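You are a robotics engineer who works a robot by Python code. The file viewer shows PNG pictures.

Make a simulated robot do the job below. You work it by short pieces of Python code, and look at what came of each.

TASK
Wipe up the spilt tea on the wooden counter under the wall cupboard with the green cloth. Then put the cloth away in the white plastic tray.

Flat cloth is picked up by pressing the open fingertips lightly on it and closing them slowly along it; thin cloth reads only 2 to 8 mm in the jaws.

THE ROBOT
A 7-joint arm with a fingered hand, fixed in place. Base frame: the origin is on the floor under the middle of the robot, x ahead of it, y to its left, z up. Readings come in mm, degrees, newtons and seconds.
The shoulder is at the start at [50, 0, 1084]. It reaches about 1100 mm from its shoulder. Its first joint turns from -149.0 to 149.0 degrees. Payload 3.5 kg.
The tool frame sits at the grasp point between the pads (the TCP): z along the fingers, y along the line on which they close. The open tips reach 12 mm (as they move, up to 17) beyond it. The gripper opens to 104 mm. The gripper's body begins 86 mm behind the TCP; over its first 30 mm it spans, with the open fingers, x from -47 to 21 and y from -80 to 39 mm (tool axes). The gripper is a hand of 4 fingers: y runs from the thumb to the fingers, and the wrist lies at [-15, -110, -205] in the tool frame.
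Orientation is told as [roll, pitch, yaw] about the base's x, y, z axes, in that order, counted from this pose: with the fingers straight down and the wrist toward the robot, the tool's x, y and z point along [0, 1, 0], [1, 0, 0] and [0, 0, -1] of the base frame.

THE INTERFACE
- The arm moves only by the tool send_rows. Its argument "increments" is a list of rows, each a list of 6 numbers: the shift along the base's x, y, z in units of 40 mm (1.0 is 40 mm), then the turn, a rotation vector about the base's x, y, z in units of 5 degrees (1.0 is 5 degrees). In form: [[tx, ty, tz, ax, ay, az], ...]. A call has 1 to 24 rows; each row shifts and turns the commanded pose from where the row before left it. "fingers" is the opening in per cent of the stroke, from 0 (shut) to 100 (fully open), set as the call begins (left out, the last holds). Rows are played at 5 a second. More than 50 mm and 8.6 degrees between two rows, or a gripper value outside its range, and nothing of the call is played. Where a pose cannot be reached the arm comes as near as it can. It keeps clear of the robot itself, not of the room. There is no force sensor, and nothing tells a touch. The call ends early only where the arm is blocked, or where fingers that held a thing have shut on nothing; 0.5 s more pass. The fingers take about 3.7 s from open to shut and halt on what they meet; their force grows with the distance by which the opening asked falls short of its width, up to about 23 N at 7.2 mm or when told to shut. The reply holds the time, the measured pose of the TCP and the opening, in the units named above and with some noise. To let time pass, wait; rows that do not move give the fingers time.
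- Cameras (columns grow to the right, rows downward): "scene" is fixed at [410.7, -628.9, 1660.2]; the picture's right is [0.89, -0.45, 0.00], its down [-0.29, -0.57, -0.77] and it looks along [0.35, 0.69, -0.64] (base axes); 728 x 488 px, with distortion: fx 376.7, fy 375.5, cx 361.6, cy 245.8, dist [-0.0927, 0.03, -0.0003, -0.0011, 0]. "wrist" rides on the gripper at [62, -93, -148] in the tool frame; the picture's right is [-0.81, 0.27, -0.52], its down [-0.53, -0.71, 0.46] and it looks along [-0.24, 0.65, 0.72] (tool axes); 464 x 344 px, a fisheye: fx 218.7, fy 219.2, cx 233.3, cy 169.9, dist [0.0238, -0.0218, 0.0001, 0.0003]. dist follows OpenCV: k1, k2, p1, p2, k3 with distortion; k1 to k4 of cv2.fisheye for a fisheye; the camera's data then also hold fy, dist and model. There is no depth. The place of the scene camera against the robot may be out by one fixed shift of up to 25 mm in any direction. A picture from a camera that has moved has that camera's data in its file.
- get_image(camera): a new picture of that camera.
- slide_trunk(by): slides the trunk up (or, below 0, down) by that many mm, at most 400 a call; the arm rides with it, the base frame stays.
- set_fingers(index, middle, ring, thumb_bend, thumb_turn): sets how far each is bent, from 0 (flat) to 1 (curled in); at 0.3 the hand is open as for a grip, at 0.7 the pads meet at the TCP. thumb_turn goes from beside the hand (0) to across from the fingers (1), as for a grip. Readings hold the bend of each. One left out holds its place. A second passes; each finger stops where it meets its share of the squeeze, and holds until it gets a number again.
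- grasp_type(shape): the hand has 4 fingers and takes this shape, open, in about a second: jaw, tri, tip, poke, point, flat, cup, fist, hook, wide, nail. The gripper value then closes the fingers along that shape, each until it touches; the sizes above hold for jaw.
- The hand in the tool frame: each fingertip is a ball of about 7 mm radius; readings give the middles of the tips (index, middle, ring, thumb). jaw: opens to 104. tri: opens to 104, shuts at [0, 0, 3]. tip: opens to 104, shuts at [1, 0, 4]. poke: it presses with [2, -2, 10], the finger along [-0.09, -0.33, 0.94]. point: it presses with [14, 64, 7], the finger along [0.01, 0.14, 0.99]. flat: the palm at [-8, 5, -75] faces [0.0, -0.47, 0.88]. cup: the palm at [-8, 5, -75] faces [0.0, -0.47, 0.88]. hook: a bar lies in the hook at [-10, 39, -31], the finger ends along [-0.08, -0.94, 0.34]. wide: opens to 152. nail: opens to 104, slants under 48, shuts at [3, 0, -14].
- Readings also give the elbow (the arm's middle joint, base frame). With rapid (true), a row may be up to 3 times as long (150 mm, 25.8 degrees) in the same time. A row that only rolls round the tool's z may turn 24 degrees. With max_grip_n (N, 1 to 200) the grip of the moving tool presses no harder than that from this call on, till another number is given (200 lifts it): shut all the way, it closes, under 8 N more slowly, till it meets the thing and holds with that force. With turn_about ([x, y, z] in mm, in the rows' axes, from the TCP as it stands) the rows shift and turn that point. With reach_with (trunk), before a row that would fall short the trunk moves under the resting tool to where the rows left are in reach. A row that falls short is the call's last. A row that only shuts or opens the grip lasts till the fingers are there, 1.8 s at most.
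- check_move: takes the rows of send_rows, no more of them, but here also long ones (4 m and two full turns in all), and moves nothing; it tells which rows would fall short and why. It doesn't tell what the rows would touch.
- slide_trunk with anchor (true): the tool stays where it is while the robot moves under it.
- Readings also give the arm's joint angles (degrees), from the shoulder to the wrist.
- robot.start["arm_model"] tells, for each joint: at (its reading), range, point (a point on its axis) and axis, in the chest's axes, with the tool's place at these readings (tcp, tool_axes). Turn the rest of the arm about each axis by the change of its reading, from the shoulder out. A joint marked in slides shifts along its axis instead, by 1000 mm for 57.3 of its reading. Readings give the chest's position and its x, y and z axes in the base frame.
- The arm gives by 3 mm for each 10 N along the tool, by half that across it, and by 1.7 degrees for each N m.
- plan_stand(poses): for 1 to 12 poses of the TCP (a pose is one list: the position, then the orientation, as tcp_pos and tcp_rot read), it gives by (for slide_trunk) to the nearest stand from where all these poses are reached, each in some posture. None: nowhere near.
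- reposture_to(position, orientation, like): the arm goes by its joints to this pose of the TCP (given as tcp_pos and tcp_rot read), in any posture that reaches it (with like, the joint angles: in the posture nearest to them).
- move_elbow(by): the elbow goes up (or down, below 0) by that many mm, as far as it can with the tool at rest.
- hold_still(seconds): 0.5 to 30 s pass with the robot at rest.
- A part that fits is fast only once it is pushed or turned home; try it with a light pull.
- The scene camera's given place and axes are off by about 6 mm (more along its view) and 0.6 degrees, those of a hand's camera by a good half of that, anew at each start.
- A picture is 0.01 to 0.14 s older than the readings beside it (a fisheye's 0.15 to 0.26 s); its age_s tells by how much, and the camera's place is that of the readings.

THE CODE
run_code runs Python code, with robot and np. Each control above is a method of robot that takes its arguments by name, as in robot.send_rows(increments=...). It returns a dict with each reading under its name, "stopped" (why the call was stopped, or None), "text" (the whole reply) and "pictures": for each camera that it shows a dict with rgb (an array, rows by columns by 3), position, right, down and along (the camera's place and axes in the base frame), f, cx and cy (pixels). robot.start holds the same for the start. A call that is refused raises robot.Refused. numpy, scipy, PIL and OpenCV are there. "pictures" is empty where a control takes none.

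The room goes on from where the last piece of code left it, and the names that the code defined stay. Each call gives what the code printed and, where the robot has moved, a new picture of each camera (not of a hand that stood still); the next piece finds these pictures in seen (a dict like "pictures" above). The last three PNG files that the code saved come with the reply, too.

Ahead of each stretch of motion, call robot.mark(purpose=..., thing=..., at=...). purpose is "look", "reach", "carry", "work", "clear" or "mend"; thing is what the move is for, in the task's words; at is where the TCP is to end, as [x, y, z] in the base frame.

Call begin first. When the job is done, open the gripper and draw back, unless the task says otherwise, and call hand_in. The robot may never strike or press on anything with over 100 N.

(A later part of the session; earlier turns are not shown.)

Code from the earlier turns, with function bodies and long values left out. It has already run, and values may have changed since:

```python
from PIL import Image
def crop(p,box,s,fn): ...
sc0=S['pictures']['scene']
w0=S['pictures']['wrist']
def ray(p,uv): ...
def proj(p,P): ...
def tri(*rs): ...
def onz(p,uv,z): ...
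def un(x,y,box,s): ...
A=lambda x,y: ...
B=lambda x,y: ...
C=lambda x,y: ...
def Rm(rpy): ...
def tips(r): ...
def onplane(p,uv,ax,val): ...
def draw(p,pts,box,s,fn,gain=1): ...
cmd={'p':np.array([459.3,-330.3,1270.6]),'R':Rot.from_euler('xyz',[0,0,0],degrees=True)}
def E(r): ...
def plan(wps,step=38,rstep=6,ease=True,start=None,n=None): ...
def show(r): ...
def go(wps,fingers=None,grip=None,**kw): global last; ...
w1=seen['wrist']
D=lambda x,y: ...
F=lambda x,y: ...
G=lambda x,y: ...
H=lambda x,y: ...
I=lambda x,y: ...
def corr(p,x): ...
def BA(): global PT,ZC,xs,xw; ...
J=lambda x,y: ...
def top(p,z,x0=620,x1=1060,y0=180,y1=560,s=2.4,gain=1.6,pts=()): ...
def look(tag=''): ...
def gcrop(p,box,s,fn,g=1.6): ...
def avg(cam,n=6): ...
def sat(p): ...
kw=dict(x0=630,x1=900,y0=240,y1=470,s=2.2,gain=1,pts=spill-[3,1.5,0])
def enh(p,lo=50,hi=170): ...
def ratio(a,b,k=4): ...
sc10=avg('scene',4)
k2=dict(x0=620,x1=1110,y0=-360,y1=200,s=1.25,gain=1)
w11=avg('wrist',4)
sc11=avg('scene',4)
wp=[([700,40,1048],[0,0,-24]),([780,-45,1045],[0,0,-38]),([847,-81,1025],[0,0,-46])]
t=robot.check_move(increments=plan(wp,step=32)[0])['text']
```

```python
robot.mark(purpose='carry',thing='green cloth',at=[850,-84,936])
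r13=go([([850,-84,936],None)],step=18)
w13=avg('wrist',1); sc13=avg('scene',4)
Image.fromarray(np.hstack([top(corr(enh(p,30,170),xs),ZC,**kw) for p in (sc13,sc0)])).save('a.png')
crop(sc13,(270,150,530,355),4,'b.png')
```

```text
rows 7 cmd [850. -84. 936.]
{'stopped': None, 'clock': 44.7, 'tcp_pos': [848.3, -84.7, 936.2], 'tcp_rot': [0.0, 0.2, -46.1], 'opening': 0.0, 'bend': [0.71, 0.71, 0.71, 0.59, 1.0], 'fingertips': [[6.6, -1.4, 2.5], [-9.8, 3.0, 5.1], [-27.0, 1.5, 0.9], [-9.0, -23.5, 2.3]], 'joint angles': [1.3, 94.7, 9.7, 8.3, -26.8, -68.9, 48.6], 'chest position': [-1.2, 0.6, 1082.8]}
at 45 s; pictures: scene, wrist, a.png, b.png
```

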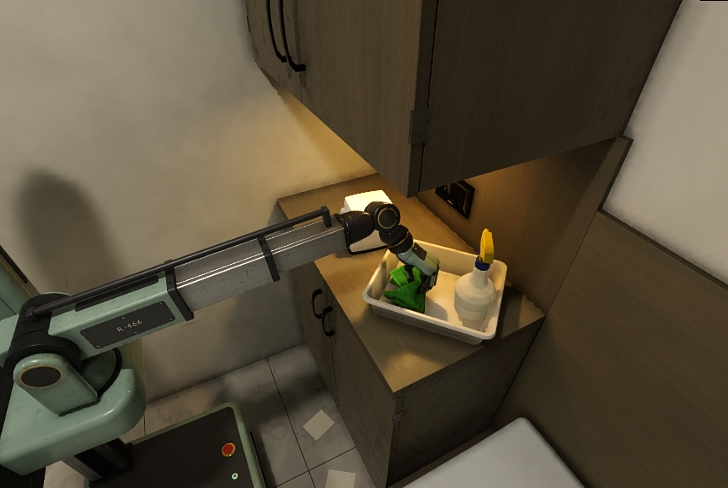

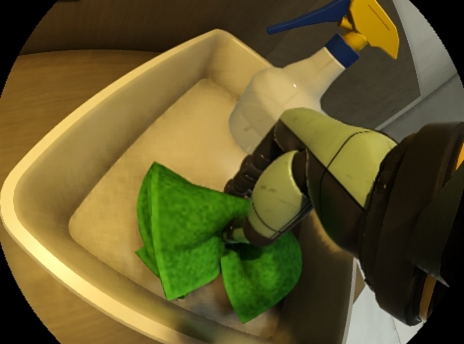

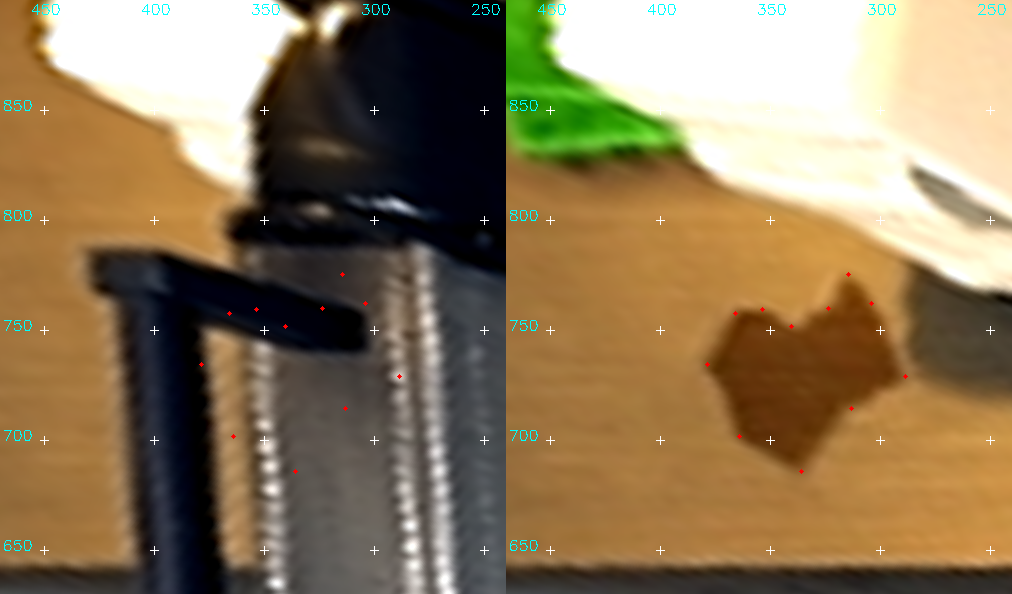

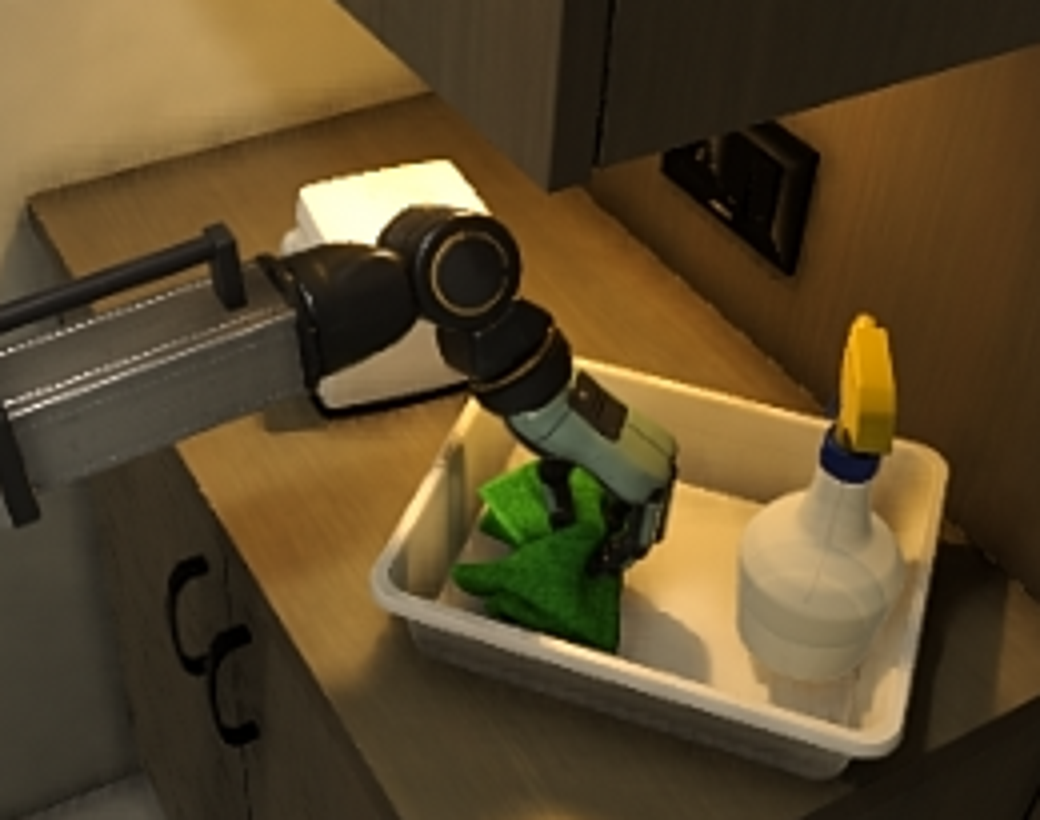

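```python
robot.mark(purpose='clear',thing='green cloth',at=[835,-80,1035])
rows,end=plan([([849,-83,985],None),([835,-80,1035],None)],step=18)
r14=robot.send_rows(increments=[[0]*6]+rows,fingers=68); show(r14)
if not r14['stopped']: cmd.update(end)
w14,sc14=look(); crop(sc14,(270,150,530,355),4,'b.png')
```

```text
{'stopped': None, 'clock': 47.5, 'tcp_pos': [835.3, -79.5, 1035.0], 'tcp_rot': [0.2, 0.1, -46.1], 'opening': 69.1, 'bend': [0.43, 0.43, 0.43, 0.44, 0.99], 'fingertips': [[6.3, 41.6, 3.5], [-11.0, 42.7, 3.8], [-27.7, 43.6, -0.6], [-0.2, -43.9, 3.9]], 'joint angles': [1.0, 102.7, 9.7, 8.3, -25.9, -76.2, 45.4], 'chest position': [-1.2, 0.6, 1082.8]}
at 47 s; pictures: scene, wrist, b.png
```

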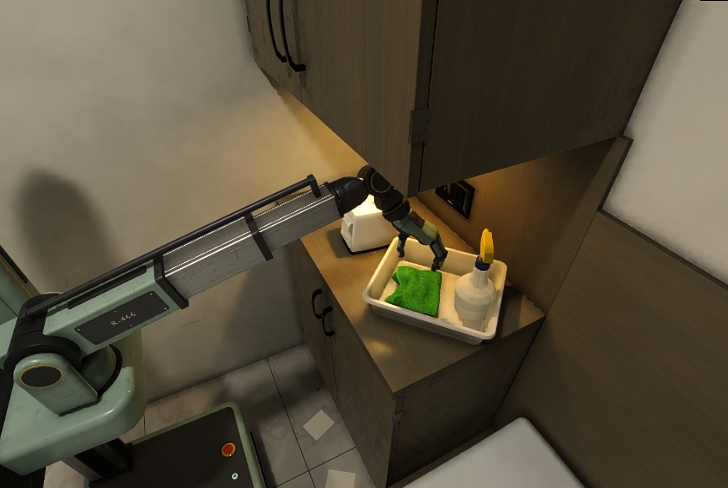

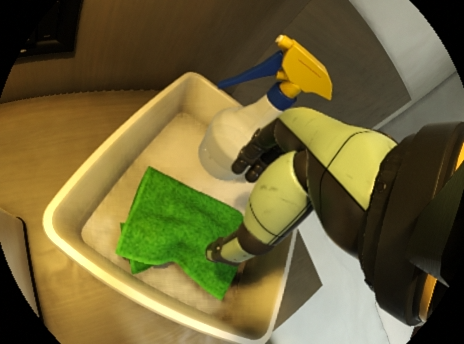

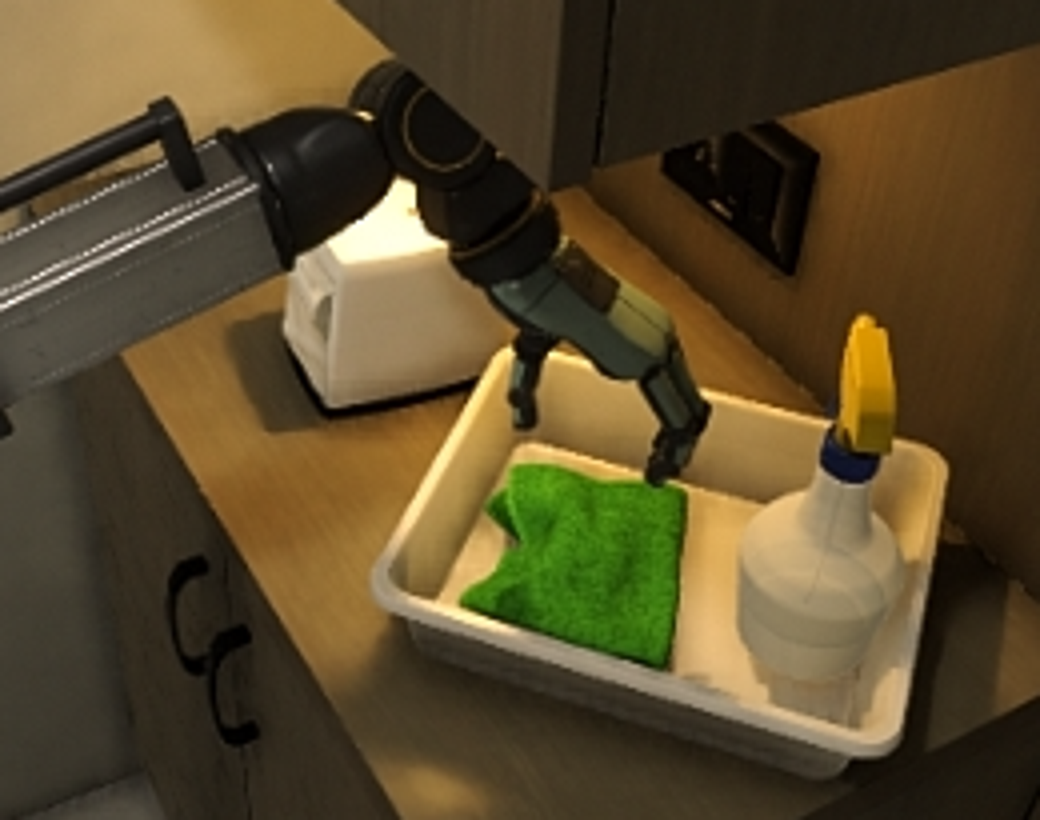

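```python
tg=np.array([560,-90,1065.]); rp=[0,0,-25]
print(proj(corr(sc0,xs),[tg,tg+Rm(rp)@[-15,-110,-205],tg+Rm(rp)@[0,40,-90]]))
wp=[([740,-82,1055],[0,0,-39]),(tg,rp)]
t=robot.check_move(increments=plan(wp,step=38)[0])['text']; print(t)
if t.startswith('every'):
    robot.mark(purpose='clear',thing='green cloth',at=[560,-90,1065])
    r15=go(wp,step=38,fingers=100)
    sc15=avg('scene',5)
    kw2=dict(kw); kw2['pts']=()
    Image.fromarray(np.hstack([top(corr(enh(p,50,170),xs),ZC,**kw2) for p in (sc15,sc0)]+[top(corr(ratio(sc15,sc0),xs),ZC,**kw2)])).save('a.png')
    crop(sc15,(270,150,530,355),4,'b.png'); crop(ratio(sc15,sc0,1.5),(270,150,530,355),4,'c.png')
```

```text
[[314.13014368 288.88566239]
 [239.72851412 215.81724146]
 [330.16014083 256.75008565]]
every row is in reach
fingertips at the last pose, as now bent (base frame): [[600.0, -103.0, 1062.0], [594.0, -119.0, 1062.0], [587.0, -134.0, 1066.0], [520.0, -72.0, 1063.0]]
rows 10 cmd [ 560.  -90. 1065.]
{'stopped': None, 'clock': 50.6, 'tcp_pos': [558.8, -90.4, 1066.8], 'tcp_rot': [0.2, 0.0, -25.0], 'opening': 99.2, 'bend': [0.3, 0.3, 0.3, 0.33, 0.97], 'fingertips': [[6.4, 58.7, 3.6], [-10.9, 58.8, 4.3], [-27.9, 59.0, -0.5], [0.3, -60.0, 2.1]], 'joint angles': [8.3, 114.8, 2.0, 0.7, -10.0, -79.0, 15.5], 'chest position': [-1.6, 0.5, 1082.8]}
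at 51 s; pictures: scene, wrist, a.png, b.png, c.png
```

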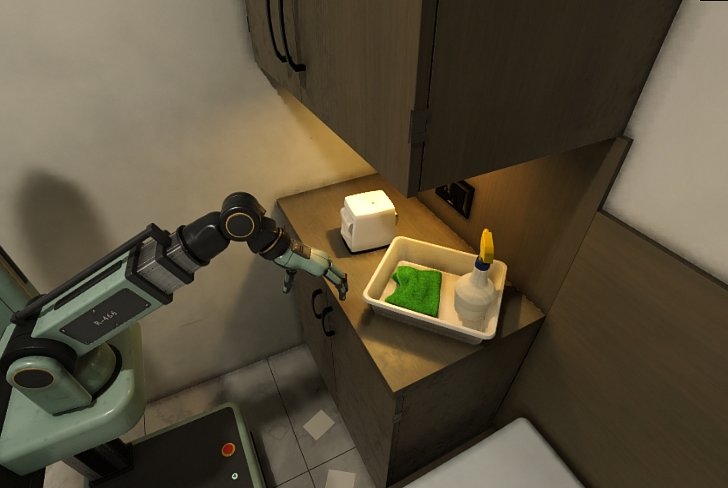

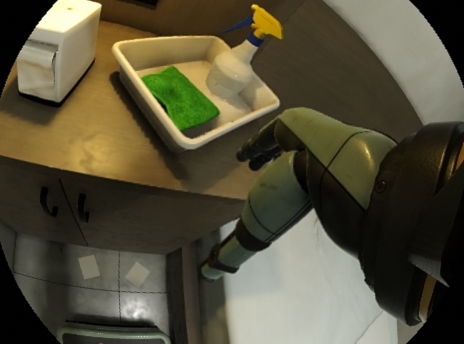

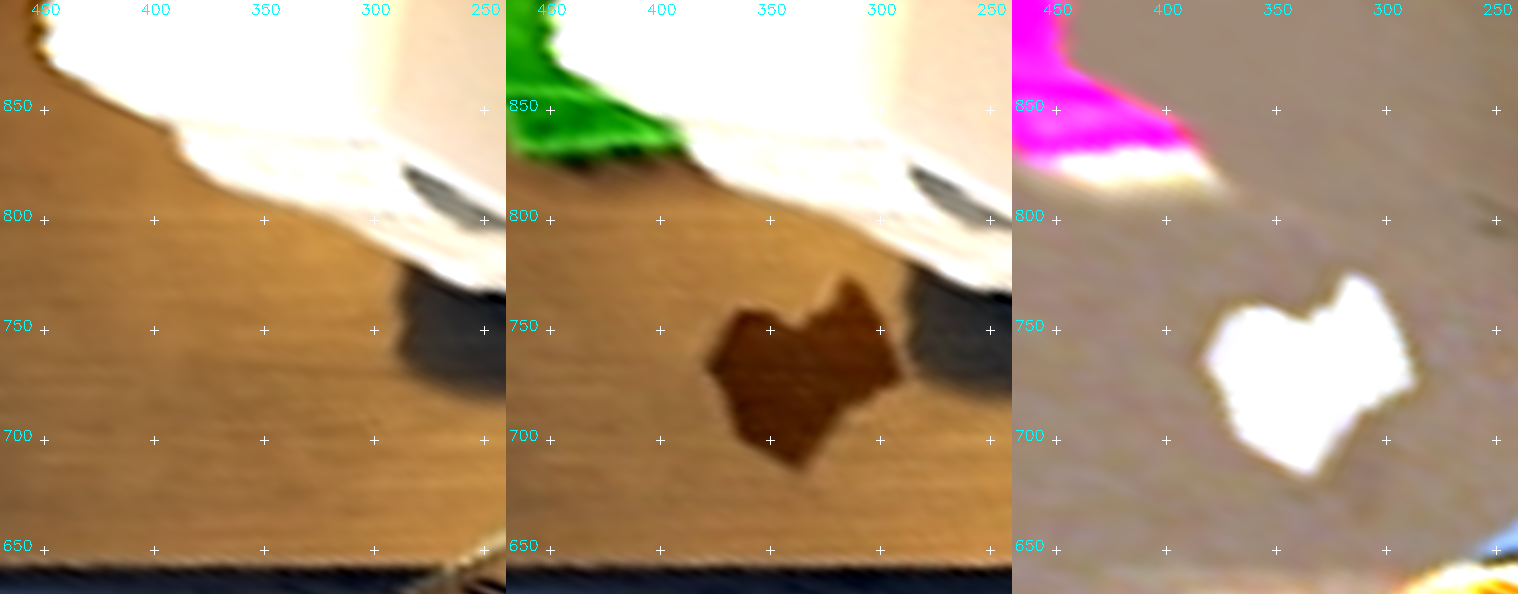

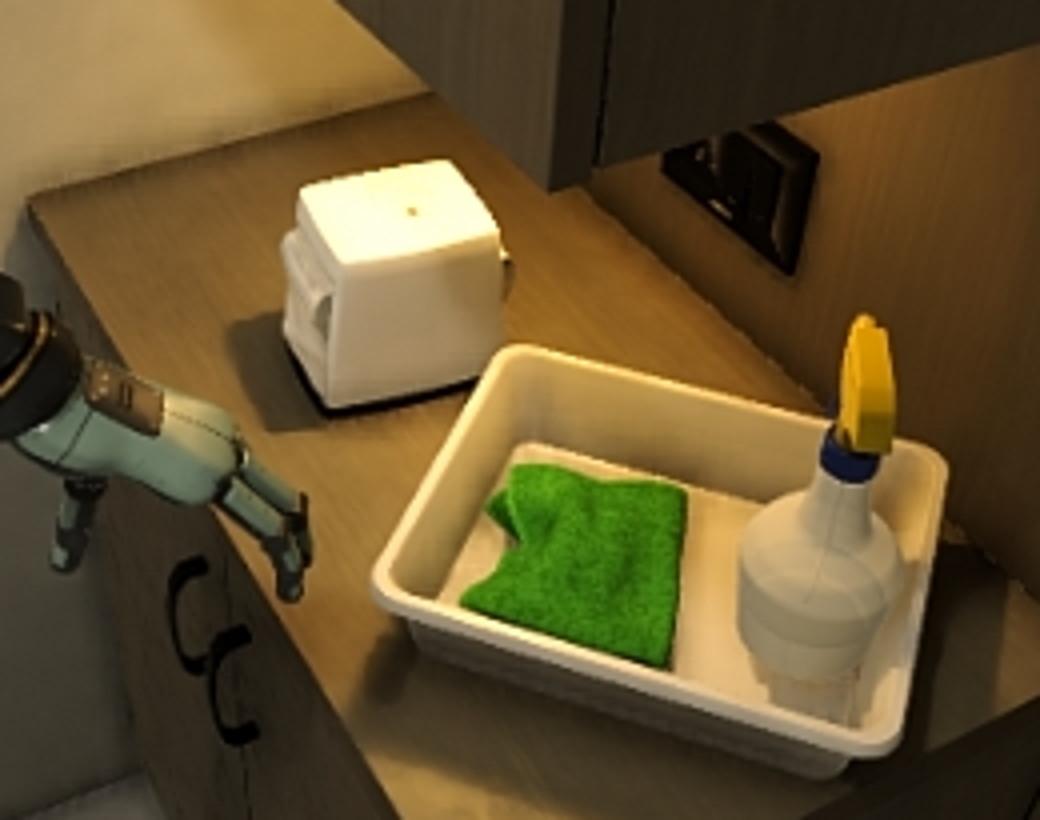

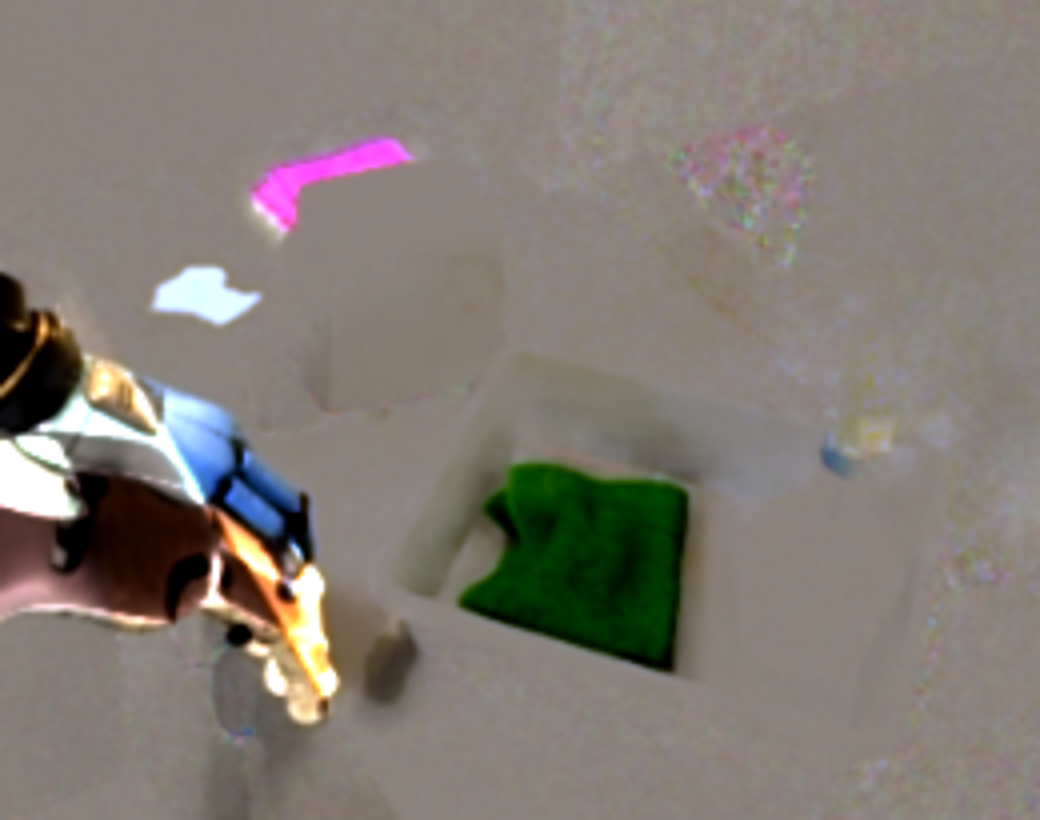

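Request:
hand_in()

```text
Handed in.
```

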